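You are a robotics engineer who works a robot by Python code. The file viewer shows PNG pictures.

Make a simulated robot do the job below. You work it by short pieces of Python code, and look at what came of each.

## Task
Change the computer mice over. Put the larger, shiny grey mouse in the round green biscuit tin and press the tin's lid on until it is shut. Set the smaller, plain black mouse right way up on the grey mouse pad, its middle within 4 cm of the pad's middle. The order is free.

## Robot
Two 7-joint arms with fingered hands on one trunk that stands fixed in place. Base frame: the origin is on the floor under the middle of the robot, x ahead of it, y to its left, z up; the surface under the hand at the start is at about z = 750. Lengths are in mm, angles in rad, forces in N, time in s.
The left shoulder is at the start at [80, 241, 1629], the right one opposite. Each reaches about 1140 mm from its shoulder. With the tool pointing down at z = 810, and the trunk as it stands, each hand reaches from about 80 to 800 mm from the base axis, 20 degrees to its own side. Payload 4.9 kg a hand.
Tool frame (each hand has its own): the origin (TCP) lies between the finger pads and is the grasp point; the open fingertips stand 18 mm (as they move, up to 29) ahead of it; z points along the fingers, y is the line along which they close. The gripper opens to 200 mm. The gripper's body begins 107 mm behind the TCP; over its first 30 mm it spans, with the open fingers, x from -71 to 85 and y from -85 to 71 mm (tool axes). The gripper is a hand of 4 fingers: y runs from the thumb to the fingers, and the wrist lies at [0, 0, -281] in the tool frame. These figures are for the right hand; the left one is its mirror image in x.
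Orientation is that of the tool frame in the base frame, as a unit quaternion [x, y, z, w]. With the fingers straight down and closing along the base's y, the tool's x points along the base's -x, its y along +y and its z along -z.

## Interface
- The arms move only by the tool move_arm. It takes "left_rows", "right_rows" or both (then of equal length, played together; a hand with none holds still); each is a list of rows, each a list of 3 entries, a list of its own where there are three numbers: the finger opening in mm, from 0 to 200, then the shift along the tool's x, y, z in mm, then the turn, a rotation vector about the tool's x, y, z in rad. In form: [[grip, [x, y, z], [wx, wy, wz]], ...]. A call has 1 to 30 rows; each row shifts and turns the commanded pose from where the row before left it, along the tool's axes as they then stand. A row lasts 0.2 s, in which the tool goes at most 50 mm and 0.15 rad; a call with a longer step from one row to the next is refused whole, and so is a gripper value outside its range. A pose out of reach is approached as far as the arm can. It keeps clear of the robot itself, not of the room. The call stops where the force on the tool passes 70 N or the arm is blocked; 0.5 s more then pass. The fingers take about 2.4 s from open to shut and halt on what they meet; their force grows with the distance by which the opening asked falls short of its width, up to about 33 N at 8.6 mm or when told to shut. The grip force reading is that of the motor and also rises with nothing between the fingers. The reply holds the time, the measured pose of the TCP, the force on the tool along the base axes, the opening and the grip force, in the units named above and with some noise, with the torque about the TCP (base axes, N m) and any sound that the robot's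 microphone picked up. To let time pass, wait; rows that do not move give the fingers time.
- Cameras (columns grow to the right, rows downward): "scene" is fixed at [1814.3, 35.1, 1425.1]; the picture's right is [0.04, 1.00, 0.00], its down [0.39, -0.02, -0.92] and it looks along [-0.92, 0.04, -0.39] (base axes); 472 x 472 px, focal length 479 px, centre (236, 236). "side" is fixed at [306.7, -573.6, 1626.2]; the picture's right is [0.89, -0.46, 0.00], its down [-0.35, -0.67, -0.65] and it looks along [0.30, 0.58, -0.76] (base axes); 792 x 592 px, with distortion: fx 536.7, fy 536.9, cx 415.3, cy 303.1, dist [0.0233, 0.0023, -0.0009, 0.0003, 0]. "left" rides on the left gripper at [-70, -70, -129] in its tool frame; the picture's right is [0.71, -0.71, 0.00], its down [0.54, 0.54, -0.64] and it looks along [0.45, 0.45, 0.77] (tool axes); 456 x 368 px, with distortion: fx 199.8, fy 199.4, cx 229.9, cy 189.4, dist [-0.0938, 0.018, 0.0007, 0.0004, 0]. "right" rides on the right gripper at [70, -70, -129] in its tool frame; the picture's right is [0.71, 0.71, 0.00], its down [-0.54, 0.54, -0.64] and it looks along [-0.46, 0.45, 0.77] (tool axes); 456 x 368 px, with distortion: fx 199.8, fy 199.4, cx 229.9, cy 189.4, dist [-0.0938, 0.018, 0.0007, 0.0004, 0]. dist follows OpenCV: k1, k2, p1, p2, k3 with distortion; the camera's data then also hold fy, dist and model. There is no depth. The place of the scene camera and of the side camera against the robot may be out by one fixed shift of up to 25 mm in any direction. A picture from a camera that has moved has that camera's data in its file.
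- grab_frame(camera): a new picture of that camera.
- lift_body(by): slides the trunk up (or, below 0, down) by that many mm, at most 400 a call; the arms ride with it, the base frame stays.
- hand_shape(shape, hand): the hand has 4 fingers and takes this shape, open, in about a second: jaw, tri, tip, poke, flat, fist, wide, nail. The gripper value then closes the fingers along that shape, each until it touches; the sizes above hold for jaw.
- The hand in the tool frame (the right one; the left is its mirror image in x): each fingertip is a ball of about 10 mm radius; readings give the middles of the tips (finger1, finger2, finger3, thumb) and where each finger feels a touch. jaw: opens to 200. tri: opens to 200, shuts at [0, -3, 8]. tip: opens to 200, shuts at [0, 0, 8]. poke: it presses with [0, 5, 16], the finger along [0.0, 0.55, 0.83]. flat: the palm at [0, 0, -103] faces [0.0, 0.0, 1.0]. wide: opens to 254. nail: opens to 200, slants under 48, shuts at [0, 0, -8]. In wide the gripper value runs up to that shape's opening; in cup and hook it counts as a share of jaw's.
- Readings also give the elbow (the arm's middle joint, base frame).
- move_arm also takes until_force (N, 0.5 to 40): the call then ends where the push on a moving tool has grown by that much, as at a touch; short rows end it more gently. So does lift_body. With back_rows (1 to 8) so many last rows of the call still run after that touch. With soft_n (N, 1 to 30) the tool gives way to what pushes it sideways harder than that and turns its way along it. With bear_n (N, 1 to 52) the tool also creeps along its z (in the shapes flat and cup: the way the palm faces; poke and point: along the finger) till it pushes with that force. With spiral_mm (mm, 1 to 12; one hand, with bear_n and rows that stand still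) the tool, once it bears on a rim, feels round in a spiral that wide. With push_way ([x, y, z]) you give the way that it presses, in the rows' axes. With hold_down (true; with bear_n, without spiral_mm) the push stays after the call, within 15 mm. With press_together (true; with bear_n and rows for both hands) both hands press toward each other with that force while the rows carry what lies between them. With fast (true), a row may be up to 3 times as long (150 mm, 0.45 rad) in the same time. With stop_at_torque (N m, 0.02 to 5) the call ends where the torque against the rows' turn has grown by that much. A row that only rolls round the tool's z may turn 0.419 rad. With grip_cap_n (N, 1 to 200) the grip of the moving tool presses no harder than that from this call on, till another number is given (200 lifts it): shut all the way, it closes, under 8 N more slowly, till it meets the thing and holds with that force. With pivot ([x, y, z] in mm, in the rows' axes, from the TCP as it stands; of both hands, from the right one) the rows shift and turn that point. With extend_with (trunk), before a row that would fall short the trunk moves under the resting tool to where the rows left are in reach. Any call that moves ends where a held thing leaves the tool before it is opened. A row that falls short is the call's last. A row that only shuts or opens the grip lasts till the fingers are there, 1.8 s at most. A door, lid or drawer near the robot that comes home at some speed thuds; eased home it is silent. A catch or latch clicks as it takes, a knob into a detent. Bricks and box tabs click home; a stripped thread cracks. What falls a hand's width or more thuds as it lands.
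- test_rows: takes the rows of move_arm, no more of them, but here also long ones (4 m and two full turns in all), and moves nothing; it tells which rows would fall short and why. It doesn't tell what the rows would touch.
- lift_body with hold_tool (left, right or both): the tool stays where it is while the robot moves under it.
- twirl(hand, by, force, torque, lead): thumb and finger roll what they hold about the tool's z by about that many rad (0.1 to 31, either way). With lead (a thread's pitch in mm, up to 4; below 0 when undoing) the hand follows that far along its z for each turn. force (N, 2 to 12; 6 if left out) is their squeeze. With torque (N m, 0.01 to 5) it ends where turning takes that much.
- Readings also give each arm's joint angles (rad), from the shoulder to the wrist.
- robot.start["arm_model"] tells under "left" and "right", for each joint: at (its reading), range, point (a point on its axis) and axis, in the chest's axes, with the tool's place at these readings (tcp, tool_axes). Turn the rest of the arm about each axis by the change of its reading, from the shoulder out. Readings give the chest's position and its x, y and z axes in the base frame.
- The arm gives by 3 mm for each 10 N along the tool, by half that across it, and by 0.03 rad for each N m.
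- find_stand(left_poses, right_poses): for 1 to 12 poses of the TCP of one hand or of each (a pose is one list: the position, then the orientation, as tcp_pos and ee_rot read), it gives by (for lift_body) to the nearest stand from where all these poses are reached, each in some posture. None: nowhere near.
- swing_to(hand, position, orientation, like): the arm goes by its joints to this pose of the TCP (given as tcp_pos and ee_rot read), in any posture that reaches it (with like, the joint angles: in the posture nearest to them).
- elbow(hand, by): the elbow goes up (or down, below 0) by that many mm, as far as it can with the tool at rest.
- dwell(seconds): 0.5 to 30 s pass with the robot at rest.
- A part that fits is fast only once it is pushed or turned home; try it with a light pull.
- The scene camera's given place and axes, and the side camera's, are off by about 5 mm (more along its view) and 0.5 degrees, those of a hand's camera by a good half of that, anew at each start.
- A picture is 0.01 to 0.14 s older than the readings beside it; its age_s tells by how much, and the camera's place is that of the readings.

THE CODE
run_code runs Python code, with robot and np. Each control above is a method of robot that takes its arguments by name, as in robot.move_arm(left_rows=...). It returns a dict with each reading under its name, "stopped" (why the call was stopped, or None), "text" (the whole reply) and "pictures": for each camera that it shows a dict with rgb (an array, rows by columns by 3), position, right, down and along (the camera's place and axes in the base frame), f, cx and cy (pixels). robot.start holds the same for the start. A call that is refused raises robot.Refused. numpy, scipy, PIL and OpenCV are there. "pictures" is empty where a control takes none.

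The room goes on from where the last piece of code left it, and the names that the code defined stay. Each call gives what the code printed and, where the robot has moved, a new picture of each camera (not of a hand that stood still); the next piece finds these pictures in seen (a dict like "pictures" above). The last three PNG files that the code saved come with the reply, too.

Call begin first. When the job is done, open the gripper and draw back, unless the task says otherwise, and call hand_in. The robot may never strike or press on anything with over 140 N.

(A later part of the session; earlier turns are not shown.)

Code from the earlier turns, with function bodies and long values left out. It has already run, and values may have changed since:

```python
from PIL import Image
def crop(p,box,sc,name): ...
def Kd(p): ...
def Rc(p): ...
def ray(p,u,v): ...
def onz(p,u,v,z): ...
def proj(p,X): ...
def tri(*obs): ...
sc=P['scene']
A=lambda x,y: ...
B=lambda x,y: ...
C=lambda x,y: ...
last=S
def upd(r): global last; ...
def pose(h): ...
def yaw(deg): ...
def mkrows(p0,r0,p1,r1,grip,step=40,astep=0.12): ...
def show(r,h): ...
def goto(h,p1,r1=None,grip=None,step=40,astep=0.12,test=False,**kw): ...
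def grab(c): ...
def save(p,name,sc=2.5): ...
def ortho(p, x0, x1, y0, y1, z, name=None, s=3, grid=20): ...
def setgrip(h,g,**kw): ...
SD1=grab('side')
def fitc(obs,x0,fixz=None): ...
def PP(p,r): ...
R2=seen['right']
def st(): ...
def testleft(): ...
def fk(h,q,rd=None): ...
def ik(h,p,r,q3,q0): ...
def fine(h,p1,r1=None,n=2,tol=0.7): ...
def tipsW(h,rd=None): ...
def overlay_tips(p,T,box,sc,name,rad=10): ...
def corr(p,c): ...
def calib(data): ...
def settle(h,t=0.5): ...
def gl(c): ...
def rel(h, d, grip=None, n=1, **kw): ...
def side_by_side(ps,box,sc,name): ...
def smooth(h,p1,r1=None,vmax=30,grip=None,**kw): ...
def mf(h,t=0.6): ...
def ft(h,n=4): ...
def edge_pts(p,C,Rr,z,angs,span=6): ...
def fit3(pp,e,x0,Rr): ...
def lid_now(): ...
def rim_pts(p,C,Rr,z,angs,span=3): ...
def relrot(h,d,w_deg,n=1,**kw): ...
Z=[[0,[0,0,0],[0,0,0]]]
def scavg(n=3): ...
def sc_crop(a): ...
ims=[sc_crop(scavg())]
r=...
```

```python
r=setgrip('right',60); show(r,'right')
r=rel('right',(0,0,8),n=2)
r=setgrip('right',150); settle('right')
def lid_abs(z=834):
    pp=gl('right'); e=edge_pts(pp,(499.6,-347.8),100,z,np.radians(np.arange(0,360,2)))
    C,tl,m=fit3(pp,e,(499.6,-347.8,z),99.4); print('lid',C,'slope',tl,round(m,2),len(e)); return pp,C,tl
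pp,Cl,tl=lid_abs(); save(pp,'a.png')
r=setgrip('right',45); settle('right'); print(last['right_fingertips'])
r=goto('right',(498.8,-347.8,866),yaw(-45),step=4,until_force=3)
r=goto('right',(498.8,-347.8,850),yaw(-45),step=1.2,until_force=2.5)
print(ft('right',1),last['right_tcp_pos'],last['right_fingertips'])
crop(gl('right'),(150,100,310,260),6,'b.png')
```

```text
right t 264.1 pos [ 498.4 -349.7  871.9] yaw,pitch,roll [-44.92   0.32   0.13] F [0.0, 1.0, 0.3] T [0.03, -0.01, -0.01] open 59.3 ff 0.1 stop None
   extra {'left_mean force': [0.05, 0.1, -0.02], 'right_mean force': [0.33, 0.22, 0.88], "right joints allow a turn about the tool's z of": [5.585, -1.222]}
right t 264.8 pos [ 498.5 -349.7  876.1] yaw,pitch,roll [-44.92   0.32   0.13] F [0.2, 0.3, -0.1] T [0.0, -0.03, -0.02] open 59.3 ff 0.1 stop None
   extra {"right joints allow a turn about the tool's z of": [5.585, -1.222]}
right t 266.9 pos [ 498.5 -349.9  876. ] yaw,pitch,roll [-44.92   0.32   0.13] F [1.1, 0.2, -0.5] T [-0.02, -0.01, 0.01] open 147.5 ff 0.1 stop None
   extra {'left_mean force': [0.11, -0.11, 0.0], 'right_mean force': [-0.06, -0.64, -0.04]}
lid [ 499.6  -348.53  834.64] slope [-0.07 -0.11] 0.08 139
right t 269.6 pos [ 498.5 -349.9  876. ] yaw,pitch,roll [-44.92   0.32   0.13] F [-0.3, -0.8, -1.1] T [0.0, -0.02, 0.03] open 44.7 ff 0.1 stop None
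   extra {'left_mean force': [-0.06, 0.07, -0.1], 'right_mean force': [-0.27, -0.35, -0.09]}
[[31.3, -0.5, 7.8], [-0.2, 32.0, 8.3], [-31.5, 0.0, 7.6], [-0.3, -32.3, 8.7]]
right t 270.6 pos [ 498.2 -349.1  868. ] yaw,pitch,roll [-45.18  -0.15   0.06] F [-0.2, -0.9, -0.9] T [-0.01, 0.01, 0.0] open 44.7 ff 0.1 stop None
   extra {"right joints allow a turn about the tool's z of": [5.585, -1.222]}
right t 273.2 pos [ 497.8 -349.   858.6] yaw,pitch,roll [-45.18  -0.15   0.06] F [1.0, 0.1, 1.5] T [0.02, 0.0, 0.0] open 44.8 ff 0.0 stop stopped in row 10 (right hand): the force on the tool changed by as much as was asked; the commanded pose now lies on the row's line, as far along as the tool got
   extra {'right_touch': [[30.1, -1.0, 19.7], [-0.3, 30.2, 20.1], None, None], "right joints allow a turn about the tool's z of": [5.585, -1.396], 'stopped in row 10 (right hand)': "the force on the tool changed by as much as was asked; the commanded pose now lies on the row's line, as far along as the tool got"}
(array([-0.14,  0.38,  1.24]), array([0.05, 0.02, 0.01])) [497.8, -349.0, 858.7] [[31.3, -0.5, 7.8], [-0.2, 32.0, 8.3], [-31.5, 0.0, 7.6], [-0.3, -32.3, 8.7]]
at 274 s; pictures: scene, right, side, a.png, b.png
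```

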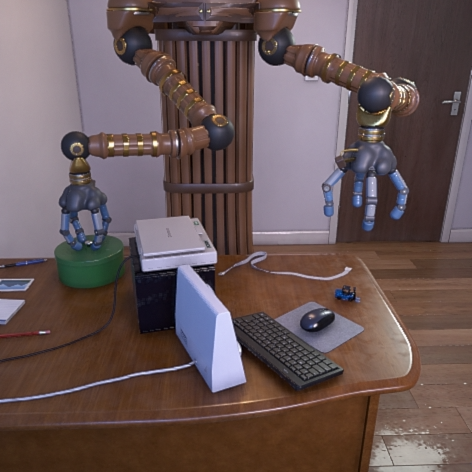

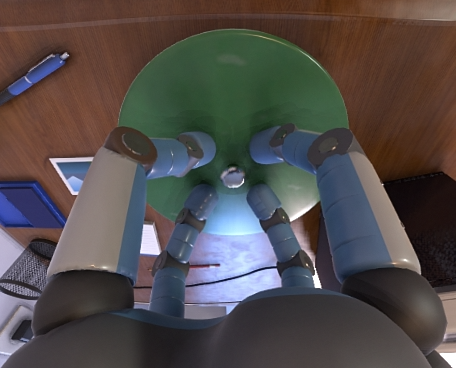

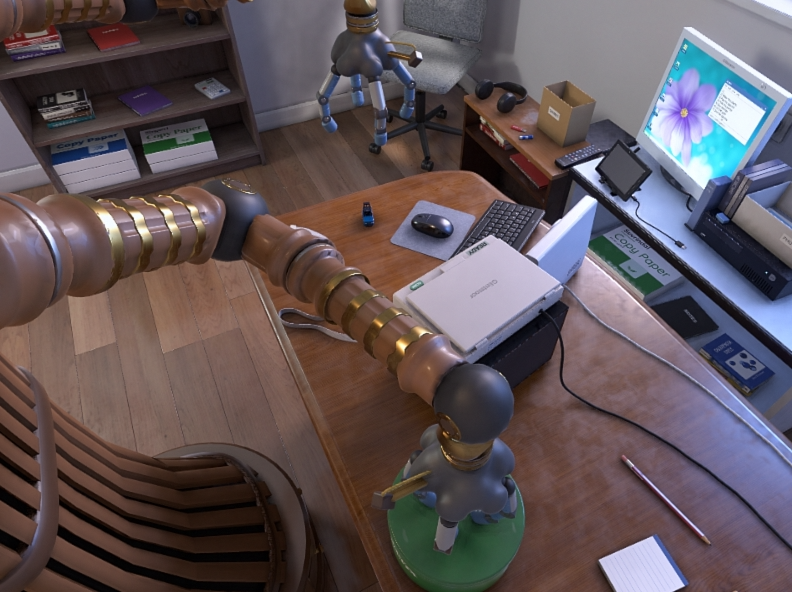

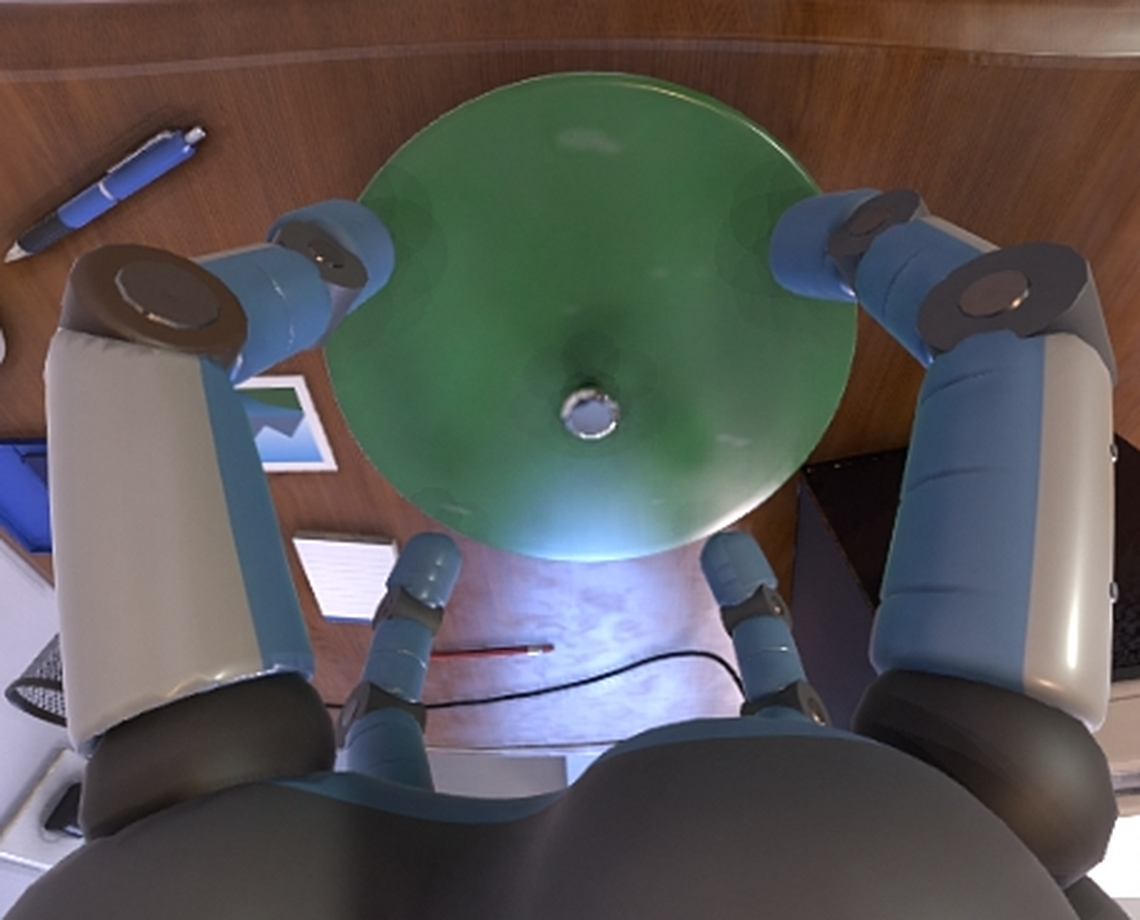

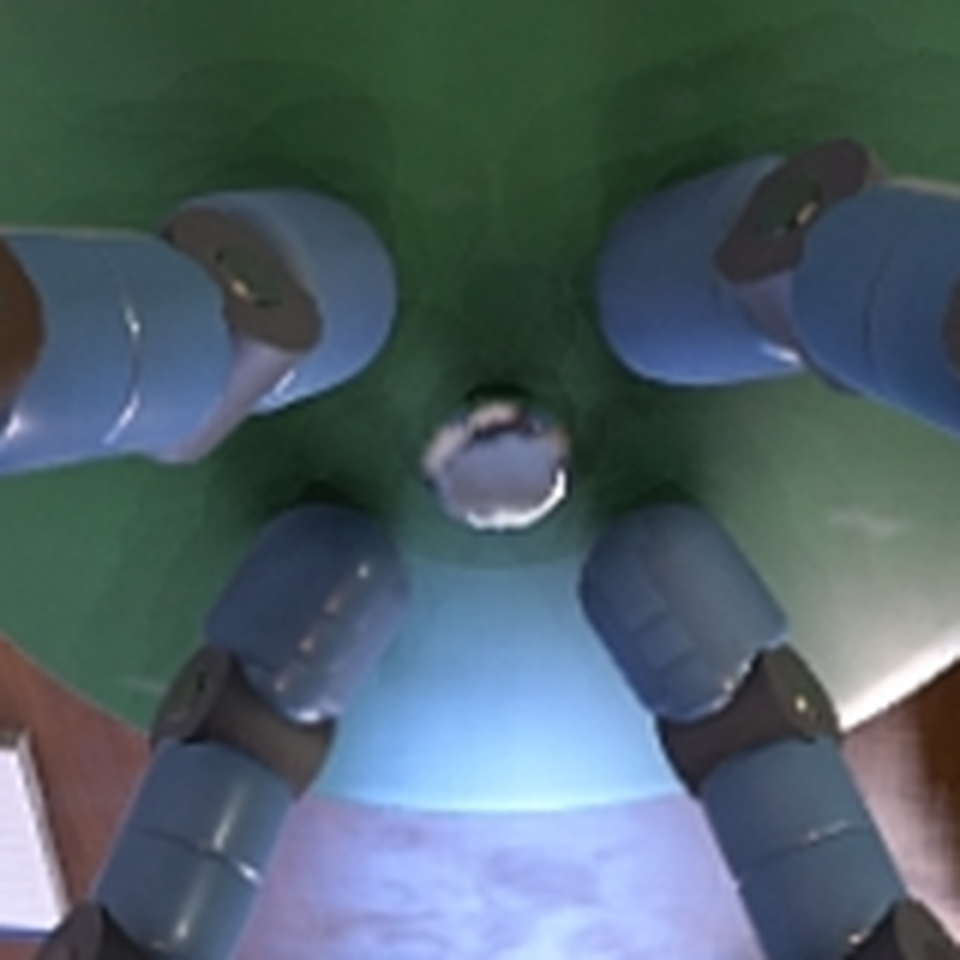

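```python
r=rel('right',(1,0.7,0.5))
r=setgrip('right',0,grip_cap_n=18); show(r,'right'); print(mf('right'),last['right_fingertips'])
ims=[sc_crop(scavg(2))]
for i in range(4):
    r=rel('right',(0,0,2)); f=mf('right',0.6); print('  ',f,last['right_tcp_pos'],last.get('heard'))
    if f[2]<-2.8: break
ims.append(sc_crop(scavg(2)))
Image.fromarray(np.hstack(ims)).save('a.png')
pp,Cl,tl=lid_abs(836)
```

```text
right t 274.1 pos [ 499.7 -346.6  860.2] yaw,pitch,roll [-45.18  -0.15   0.06] F [0.1, 0.6, 0.1] T [0.01, 0.01, 0.0] open 44.8 ff 0.1 stop None
   extra {"right joints allow a turn about the tool's z of": [5.585, -1.396]}
right t 275.6 pos [ 499.5 -346.6  859.7] yaw,pitch,roll [-45.18   0.    -0.  ] F [-0.4, 0.7, -0.4] T [-0.02, 0.04, 0.0] open 16.5 ff 18.4 stop None
   extra {'left_mean force': [0.12, 0.05, -0.09], 'right_mean force': [-0.25, 0.22, 0.83], 'right_touch': [[11.3, -0.4, 8.1], [0.0, 9.2, 9.2], [-10.9, 0.4, 8.2], [0.5, -11.4, 8.3]], "right joints allow a turn about the tool's z of": [5.585, -1.396]}
[-0.01  0.4   0.22] [[16.7, 0.2, 8.2], [-0.4, 16.7, 8.1], [-17.3, -1.3, 8.0], [-0.1, -18.6, 7.2]]
right t 276.8 pos [ 499.6 -346.2  860.7] yaw,pitch,roll [-45.18  -0.11  -0.04] F [-0.8, 0.4, 0.2] T [0.02, -0.02, 0.02] open 16.7 ff 18.1 stop None
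   extra {'right_touch': [[10.9, 0.2, 7.5], [-0.7, 9.7, 9.4], [-10.1, -0.3, 8.0], [0.1, -10.8, 7.9]], "right joints allow a turn about the tool's z of": [5.585, -1.396], 'heard': 'pop'}
   [-0.13 -0.23 -0.08] [499.6, -346.1, 860.6] None
right t 277.9 pos [ 500.4 -347.5  862.2] yaw,pitch,roll [-45.18  -0.15   0.06] F [-0.4, 0.5, -1.4] T [-0.01, -0.01, -0.01] open 16.7 ff 18.2 stop None
   extra {'right_touch': [[11.3, 0.3, 7.9], [0.7, 9.6, 9.3], [-10.0, -0.7, 7.7], [0.0, -11.1, 8.1]], "right joints allow a turn about the tool's z of": [5.585, -1.396]}
   [ 0.03  0.11 -1.45] [500.4, -347.5, 862.1] None
right t 279.1 pos [ 498.9 -347.7  864.5] yaw,pitch,roll [-45.18  -0.11  -0.04] F [-0.8, 0.1, -0.8] T [0.02, 0.05, 0.03] open 16.3 ff 18.0 stop None
   extra {'right_touch': [[11.4, -0.1, 7.6], [0.2, 10.0, 8.9], [-11.2, -0.4, 7.6], [-0.1, -10.6, 8.0]], "right joints allow a turn about the tool's z of": [5.585, -1.222]}
   [-0.68  0.01 -1.15] [498.9, -347.7, 864.7] None
right t 280.3 pos [ 498.7 -347.7  867.9] yaw,pitch,roll [-45.18  -0.11  -0.04] F [0.1, 0.0, -1.6] T [0.02, -0.01, 0.01] open 16.3 ff 18.1 stop None
   extra {'right_touch': [[9.8, -0.7, 7.9], [-0.3, 10.6, 8.9], [-10.8, -0.7, 7.8], [-0.1, -11.5, 8.0]], "right joints allow a turn about the tool's z of": [5.585, -1.222]}
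   [-0.43 -0.2  -1.24] [498.7, -347.8, 867.9] None
lid [ 500.55 -347.89  842.01] slope [0.26 0.65] 0.05 93
at 281 s; pictures: scene, right, side, a.png
```

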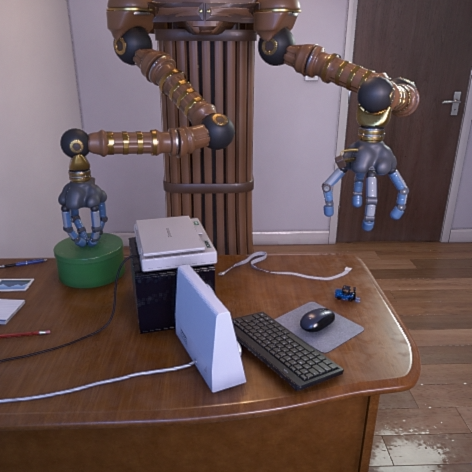

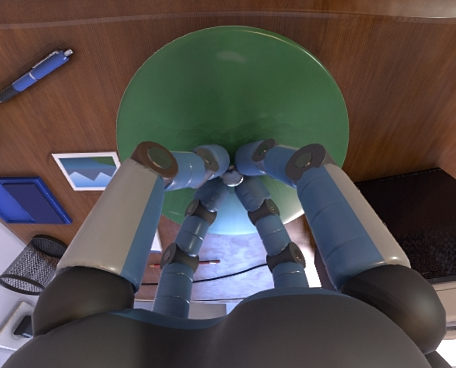

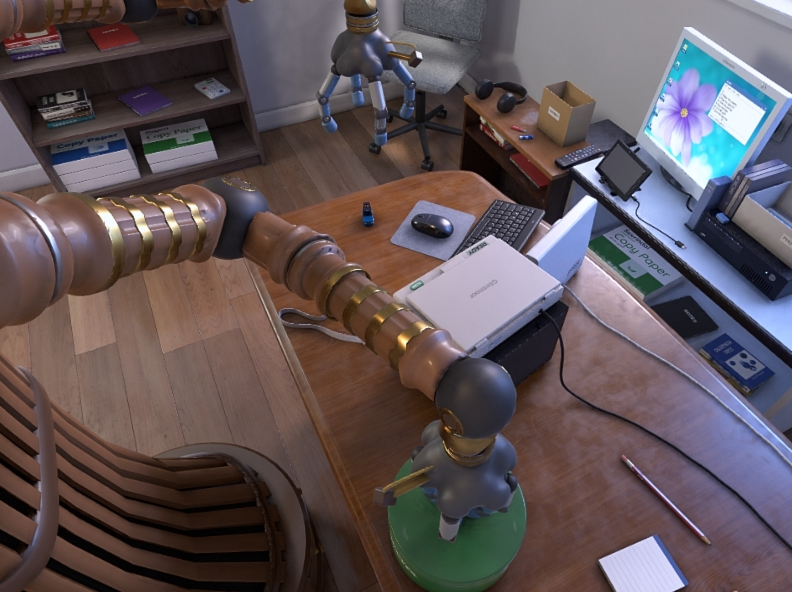

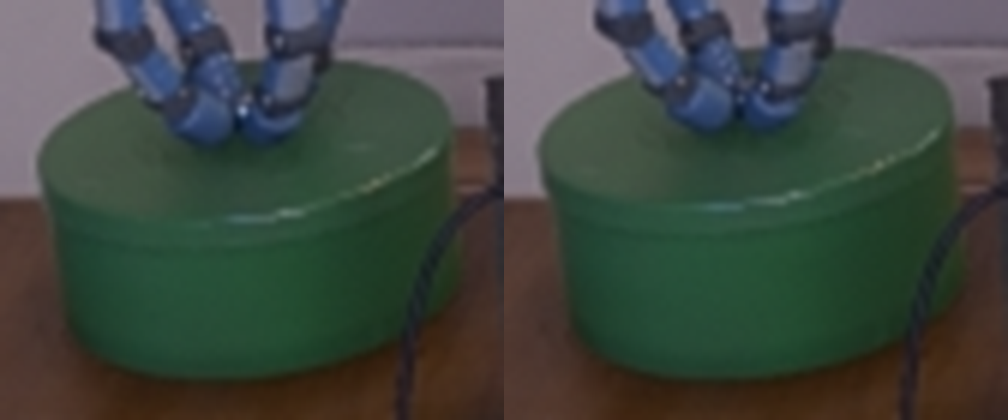

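```python
heard=[]
def H(r):
    if r.get('heard'): heard.append((r['t'],r['heard']))
    return r
r=H(rel('right',(-0.5,0,-14),n=18,until_force=5)); print(mf('right'),last['right_tcp_pos'])
pp,Cl,tl=lid_abs(835)
if np.hypot(*tl)<0.8 and Cl[2]<836:
    r=H(upd(robot.move_arm(right_rows=Z*14,bear_n=22))); show(r,'right')
    lid_abs(834)
print(heard)
```

```text
right t 284.4 pos [ 500.5 -346.7  859.5] yaw,pitch,roll [-45.18  -0.11  -0.04] F [0.7, 1.2, 1.4] T [-0.03, 0.02, -0.01] open 16.6 ff 18.2 stop stopped in row 15 (right hand): the force on the tool changed by as much as was asked; the commanded pose now lies on the row's line, as far along as the tool got
   extra {'right_touch': [[10.7, 0.1, 7.2], [0.0, 10.5, 8.7], [-11.4, -0.4, 8.3], [-0.3, -11.1, 7.8]], "right joints allow a turn about the tool's z of": [5.585, -1.396], 'heard': 'snap', 'stopped in row 15 (right hand)': "the force on the tool changed by as much as was asked; the commanded pose now lies on the row's line, as far along as the tool got"}
[0.28 1.02 1.14] [500.5, -346.8, 859.5]
lid [ 500.15 -348.43  834.43] slope [ 0.31 -0.14] 0.07 115
right t 288.1 pos [ 500.3 -346.9  859. ] yaw,pitch,roll [-45.18  -0.11  -0.04] F [-0.4, 0.3, 22.4] T [0.09, 0.07, 0.01] open 16.5 ff 17.5 stop None
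   extra {'left_mean force': [0.01, 0.06, 0.0], 'right_mean force': [-0.42, 0.75, 19.58], 'right_touch': [[12.3, 0.2, 10.9], [0.8, 11.7, 10.6], [-11.3, -0.7, 9.1], [0.3, -12.6, 9.6]], "right joints allow a turn about the tool's z of": [5.585, -1.396]}
lid [ 499.42 -347.9   834.26] slope [ 0.16 -0.09] 0.07 118
[(284.4, 'snap')]
at 288 s; pictures: scene, right, side
```

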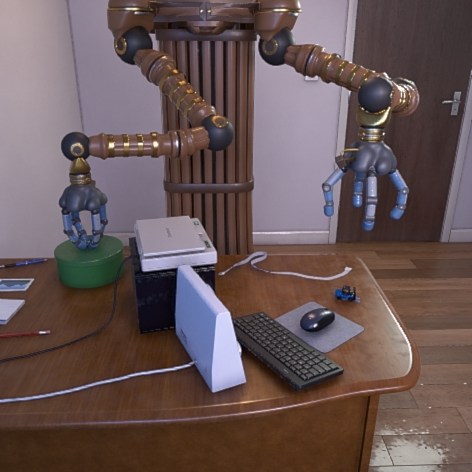

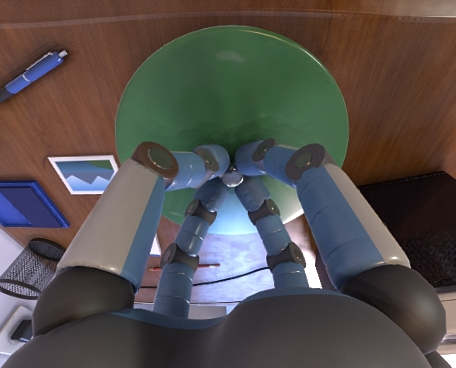

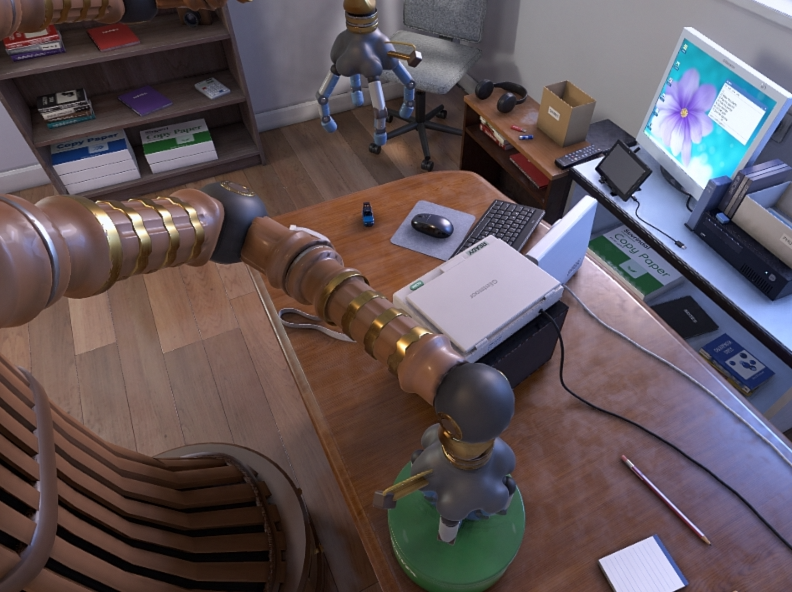

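```python
r=H(upd(robot.move_arm(right_rows=Z*8,bear_n=7))); show(r,'right')
r=H(setgrip('right',46)); show(r,'right')
r=H(rel('right',(0,0,14),n=4))
r=H(setgrip('right',130,grip_cap_n=200)); H(settle('right'))
r=H(goto('right',(499.3,-347.8,850),yaw(-45),step=1.5,until_force=3))
r=H(upd(robot.move_arm(right_rows=[[130,[0,0,0],[0,0,0]]]*12,bear_n=20))); show(r,'right')
r=H(rel('right',(0,0,16),n=6))
r=H(rel('right',(0,0,50),n=4,grip=170)); H(settle('right'))
pp,Cl,tl=lid_abs(834)
print(heard)
save(pp,'a.png'); crop(grab('scene'),(40,200,140,300),9,'b.png')
```

```text
right t 289.9 pos [ 500.2 -347.   859.3] yaw,pitch,roll [-45.03   0.    -0.  ] F [0.1, 0.0, 5.6] T [-0.01, 0.01, -0.01] open 16.4 ff 18.1 stop None
   extra {'left_mean force': [-0.21, -0.16, -0.08], 'right_mean force': [-0.16, 1.06, 7.72], 'right_touch': [[10.6, 0.4, 8.5], [0.7, 11.0, 9.5], [-10.8, 0.2, 8.0], [-0.2, -11.2, 8.4]], "right joints allow a turn about the tool's z of": [5.585, -1.396]}
right t 291.7 pos [ 499.5 -347.8  857.9] yaw,pitch,roll [-45.03  -0.15   0.06] F [0.1, 0.5, 1.7] T [0.03, 0.02, 0.02] open 47.1 ff 0.0 stop None
   extra {'left_mean force': [-0.04, -0.06, -0.06], 'right_mean force': [0.12, 0.43, 1.0], 'right_touch': [[31.0, 0.3, 19.7], [-0.4, 30.3, 19.7], None, None], "right joints allow a turn about the tool's z of": [5.585, -1.396]}
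right t 292.7 pos [ 498.4 -348.   868.3] yaw,pitch,roll [-45.03  -0.15   0.06] F [-0.1, -0.6, 0.4] T [0.01, 0.01, -0.02] open 46.9 ff 0.1 stop None
   extra {"right joints allow a turn about the tool's z of": [5.585, -1.222]}
right t 294.6 pos [ 498.2 -348.2  867.9] yaw,pitch,roll [-45.03   0.    -0.  ] F [-0.7, -0.5, 0.5] T [0.0, 0.03, -0.03] open 129.7 ff 0.1 stop None
   extra {'left_mean force': [-0.46, -0.1, 0.29], 'right_mean force': [-0.53, -0.06, 0.31]}
right t 297.4 pos [ 501.  -345.5  855.8] yaw,pitch,roll [-45.03  -0.15   0.06] F [-0.6, -0.5, 0.9] T [0.01, 0.0, 0.04] open 129.7 ff 0.0 stop stopped in row 11 (right hand): the force on the tool changed by as much as was asked; the commanded pose now lies on the row's line, as far along as the tool got
   extra {'right_touch': [[75.9, -3.2, 20.0], None, [-76.2, -1.4, 20.2], None], "right joints allow a turn about the tool's z of": [5.585, -1.396], 'stopped in row 11 (right hand)': "the force on the tool changed by as much as was asked; the commanded pose now lies on the row's line, as far along as the tool got"}
right t 300.1 pos [ 501.3 -345.7  855.7] yaw,pitch,roll [-45.28   0.11   0.04] F [-1.2, 0.6, 19.2] T [0.04, 0.09, 0.01] open 129.7 ff 0.0 stop None
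   extra {'left_mean force': [0.01, 0.06, 0.05], 'right_mean force': [-0.48, 0.32, 18.63], 'right_touch': [[76.9, -3.2, 19.7], None, [-76.9, 0.8, 19.8], None], "right joints allow a turn about the tool's z of": [5.585, -1.396]}
right t 301.6 pos [ 500.5 -347.3  865.7] yaw,pitch,roll [-45.03  -0.11  -0.04] F [0.3, 0.1, 0.0] T [-0.01, -0.02, 0.01] open 129.8 ff 0.1 stop None
   extra {"right joints allow a turn about the tool's z of": [5.585, -1.222]}
right t 302.8 pos [ 499.1 -346.7  916.8] yaw,pitch,roll [-45.03  -0.21  -0.09] F [0.1, 1.1, 0.6] T [-0.03, -0.03, 0.02] open 165.9 ff 0.1 stop None
   extra {"right joints allow a turn about the tool's z of": [5.411, -1.047]}
right t 303.3 pos [ 499.1 -346.5  916.4] yaw,pitch,roll [-45.03  -0.11  -0.04] F [-0.7, -1.1, 0.7] T [-0.03, 0.01, 0.01] open 165.9 ff 0.2 stop None
   extra {'left_mean force': [-0.24, -0.53, -0.13], 'right_mean force': [0.19, -0.07, 0.23]}
lid [ 499.48 -348.01  835.35] slope [ 0.16 -0.24] 0.08 168
[(284.4, 'snap')]
at 303 s; pictures: scene, right, side, a.png, b.png
```

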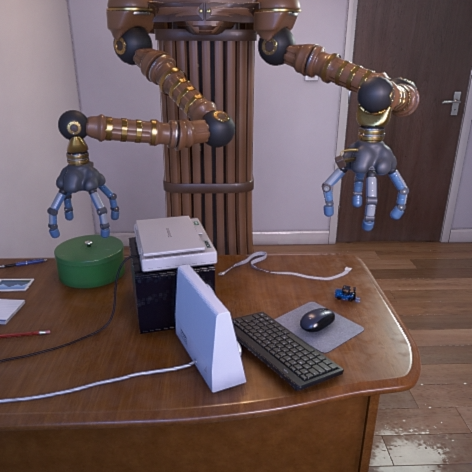

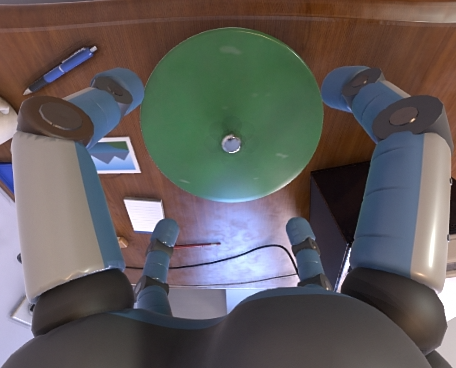

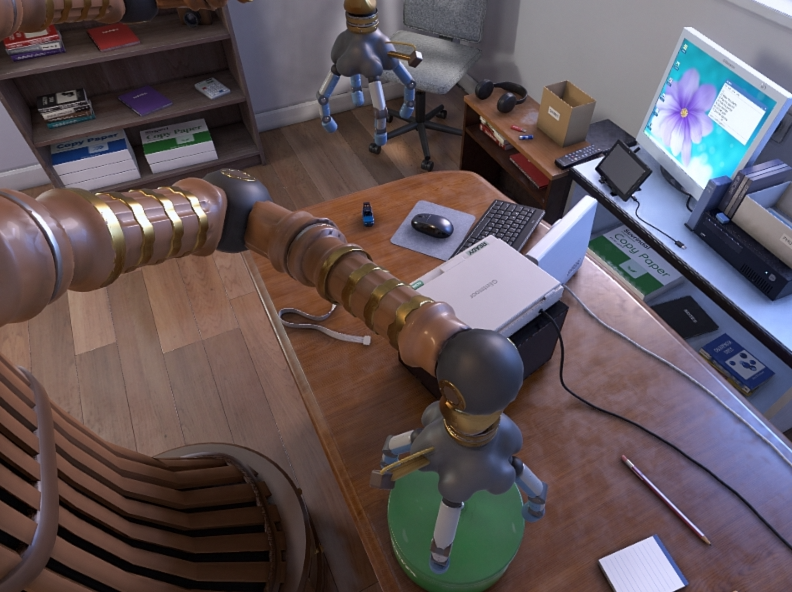

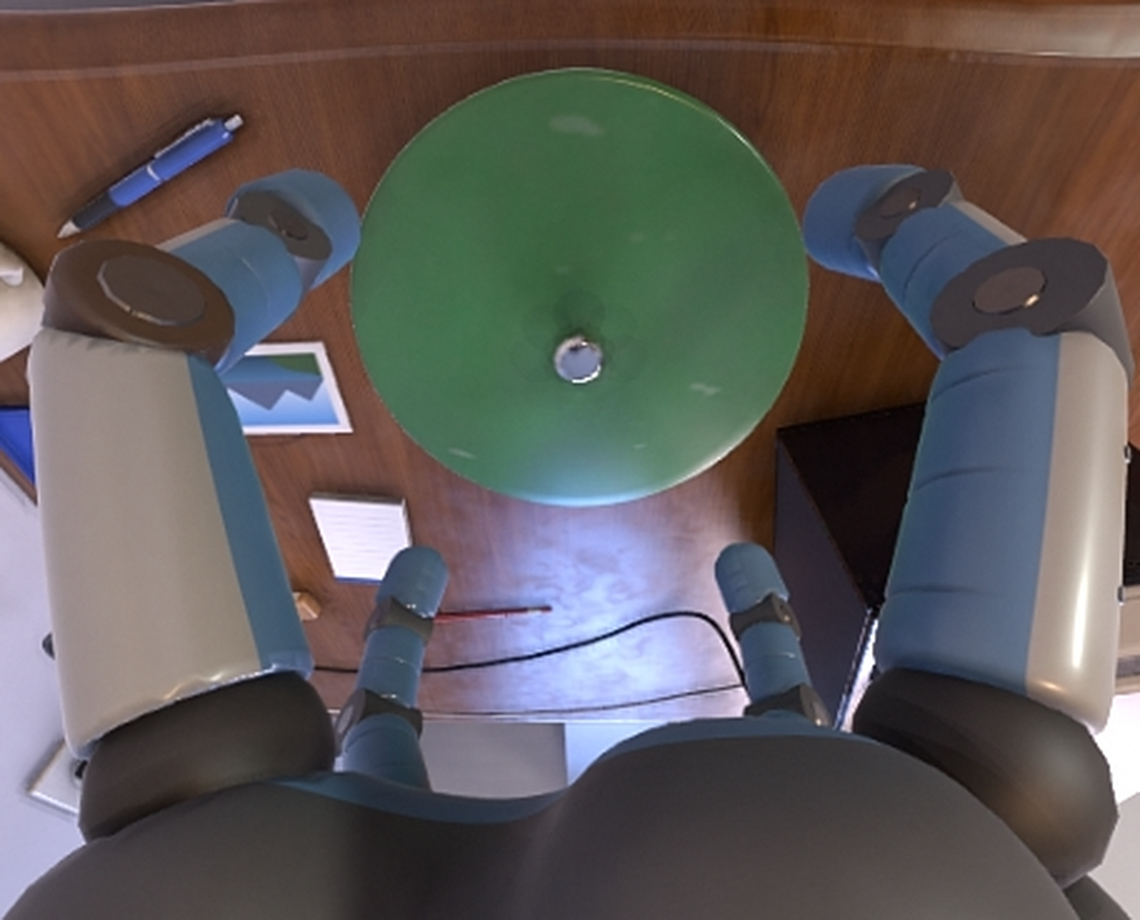

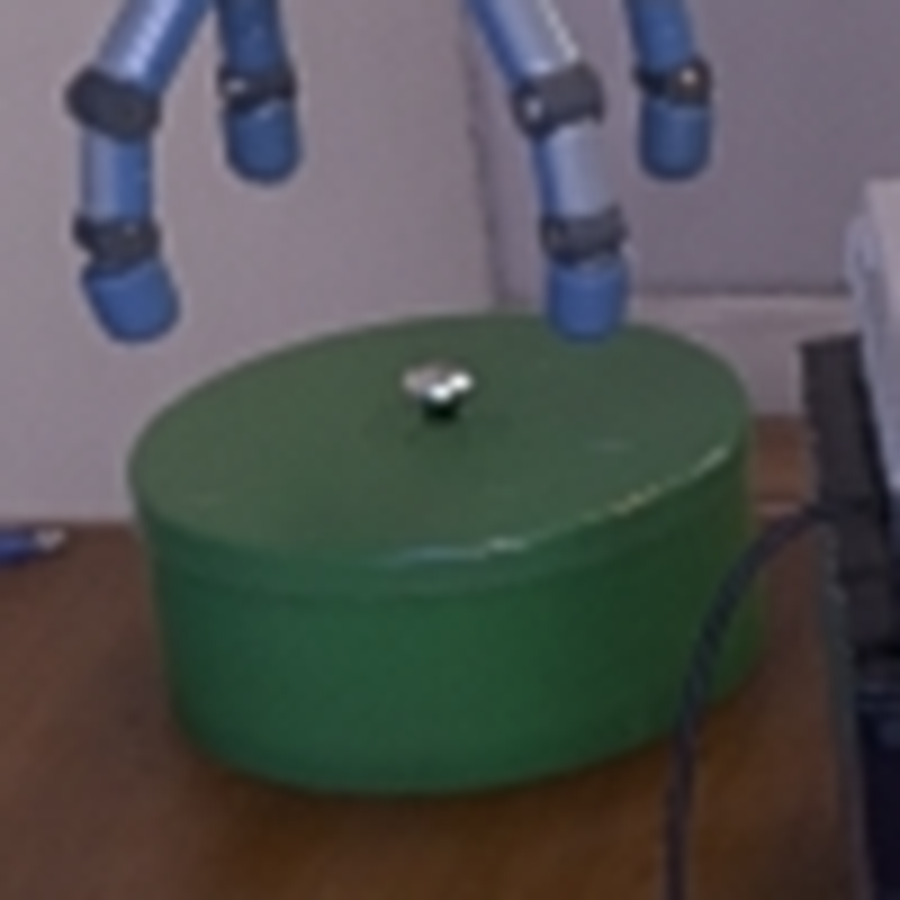

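```python
r=H(upd(robot.lift_body(by=220))); show(r,'right'); show(r,'left')
r=H(upd(robot.move_arm(left_rows=[[200,[0,0,0],[0,0,0]]],right_rows=[[200,[0,0,0],[0,0,0]]]))); G={'left':200,'right':200}
r=H(smooth('right',(600,-400,1100),yaw(-30),vmax=35))
r=H(upd(robot.dwell(seconds=2)));print(heard)
a=grab('scene');b=grab('side')
Image.fromarray(np.vstack([np.array(Image.fromarray(x['rgb']).crop((0,200,440,440)).resize((1100,600),Image.LANCZOS)) for x in (sc,a)])).save('a.png')
RF=gl('right')
Image.fromarray(np.hstack([ortho(x,380,900,-850,-200,752,s=1.1,grid=50) for x in (corr(R2,'right'),RF)])).save('b.png')
Image.fromarray(np.hstack([np.array(Image.fromarray(x['rgb']).crop((230,150,660,592)).resize((688,707),Image.LANCZOS)) for x in (R2 and SD1,b)])).save('c.png')
```

```text
right t 306.5 pos [ 500.4 -346.2 1135.9] yaw,pitch,roll [-45.03  -0.11  -0.04] F [0.3, -0.1, -1.2] T [0.01, 0.01, 0.0] open 165.9 ff 0.2 stop None
left t 306.5 pos [ 702.5  403.2 1237. ] yaw,pitch,roll [-7.11 -0.11 -0.12] F [-0.7, -0.6, 0.1] T [-0.01, -0.03, 0.01] open 137.1 ff 0.1 stop None
right t 310.0 pos [ 598.8 -401.7 1100.7] yaw,pitch,roll [-30.38   0.41   0.23] F [-0.3, 0.4, -0.4] T [0.01, 0.02, -0.02] open 199.2 ff 0.1 stop None
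   extra {"right joints allow a turn about the tool's z of": [5.411, -1.047]}
[(284.4, 'snap')]
at 312 s; pictures: scene, right, left, side, a.png, b.png, c.png
```

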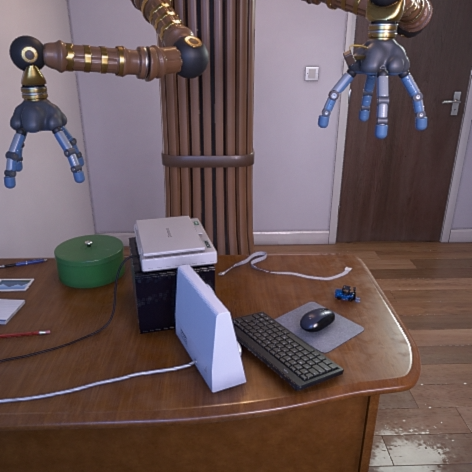

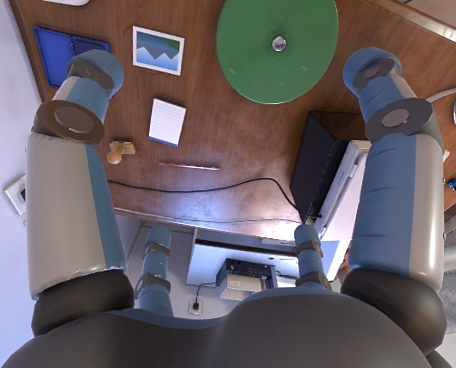

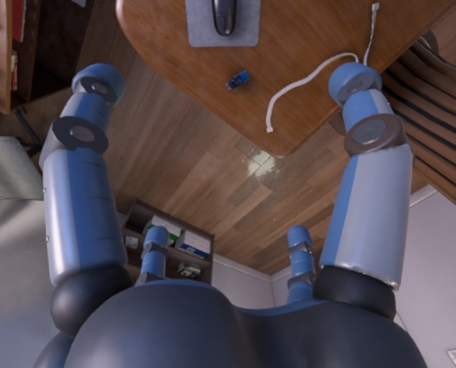

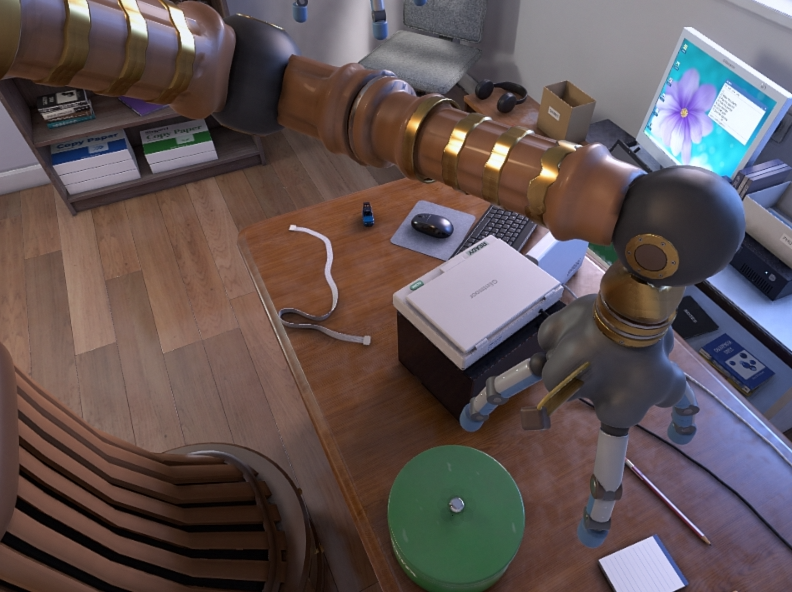

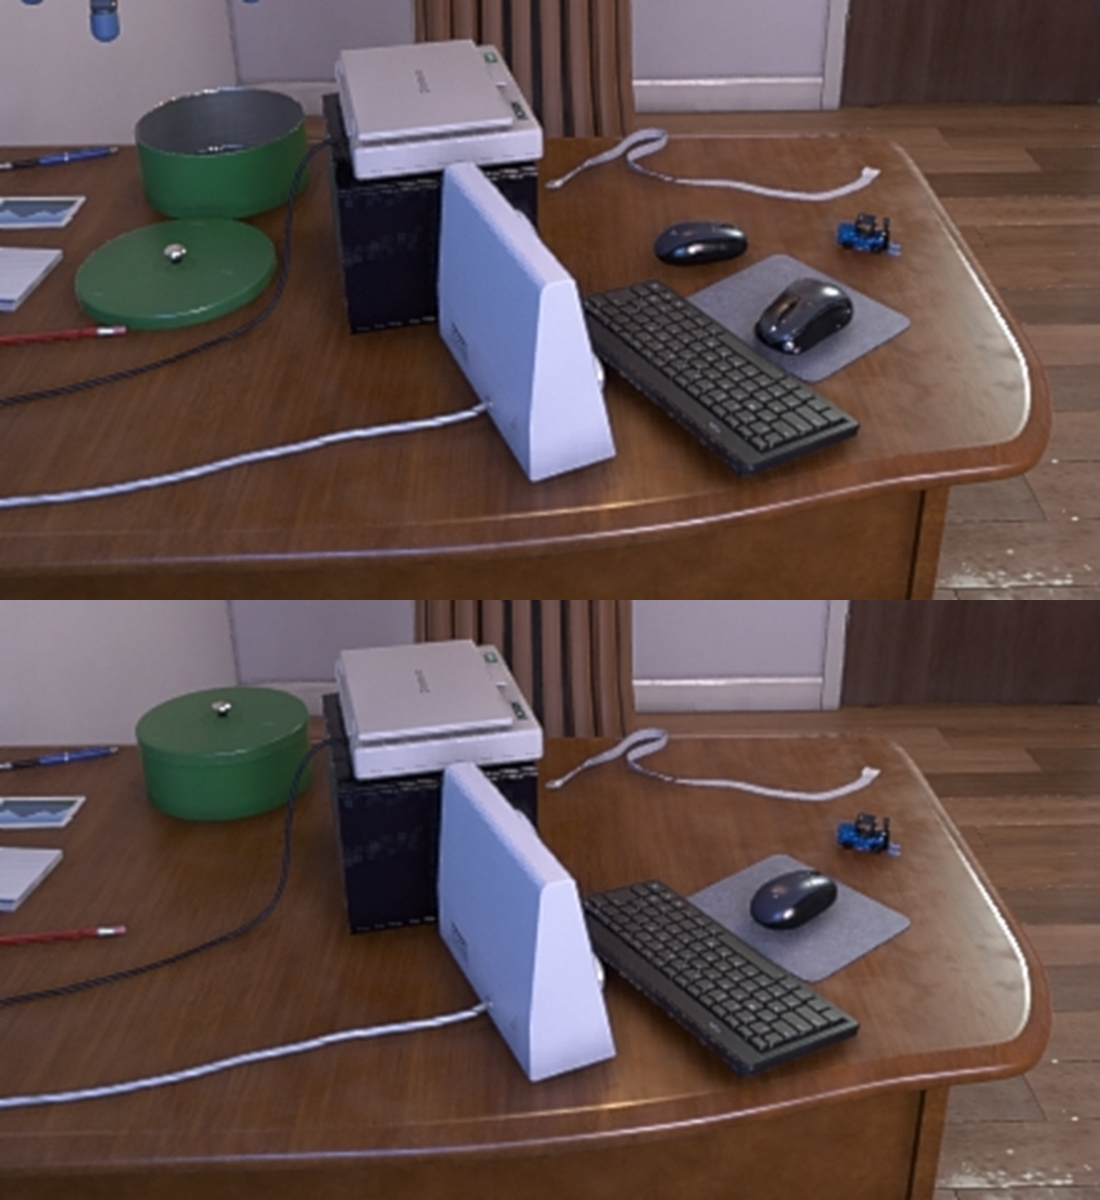

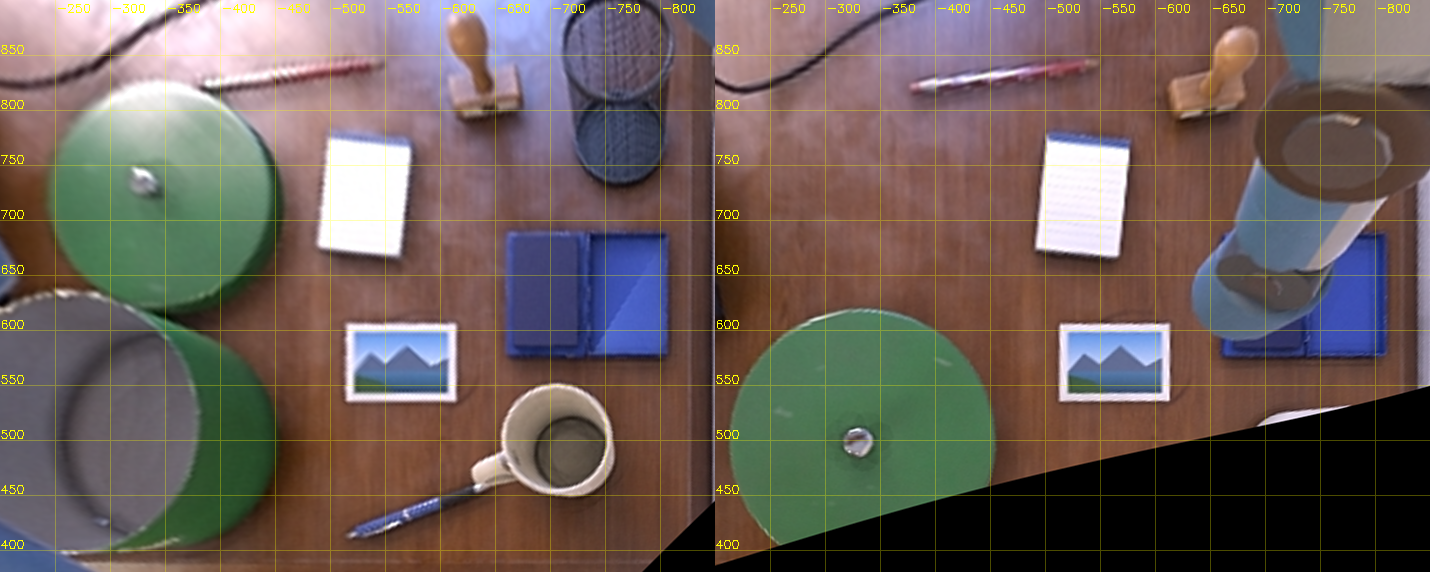

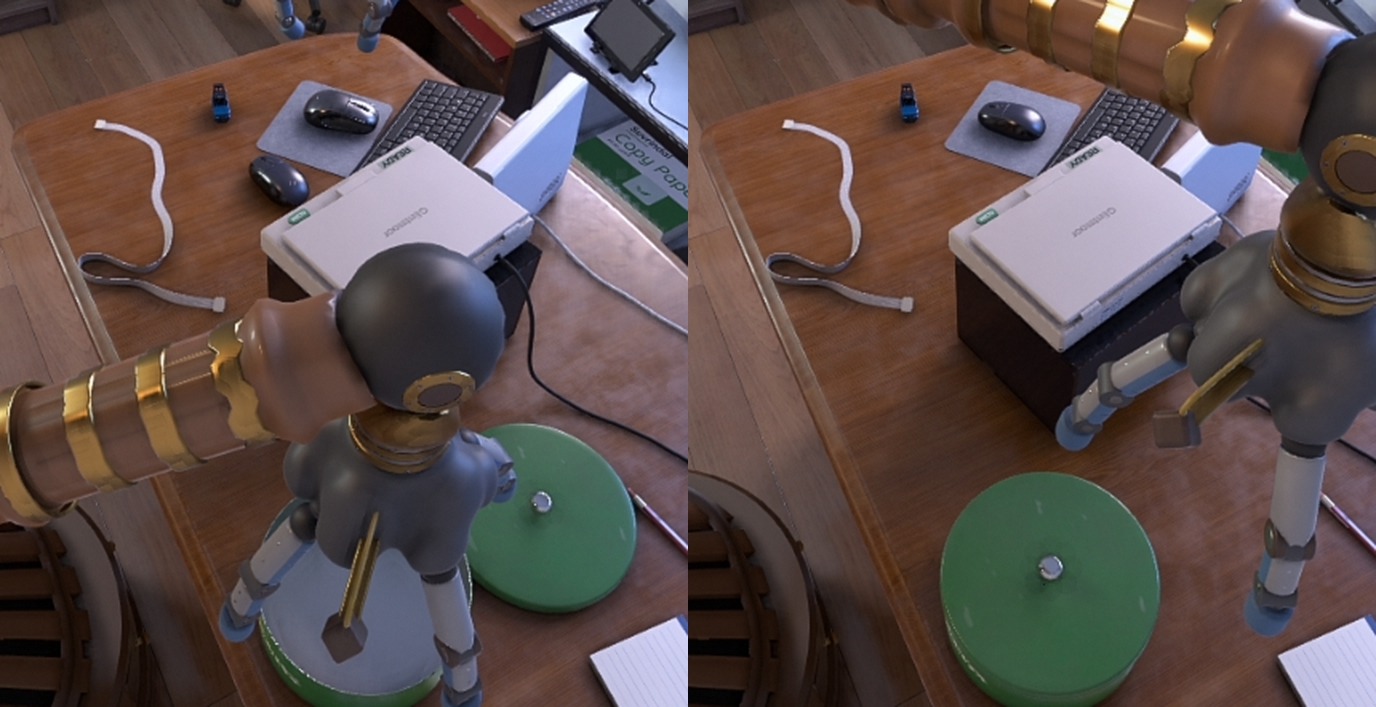

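Request:
hand_in()

```text
Handed in.
```

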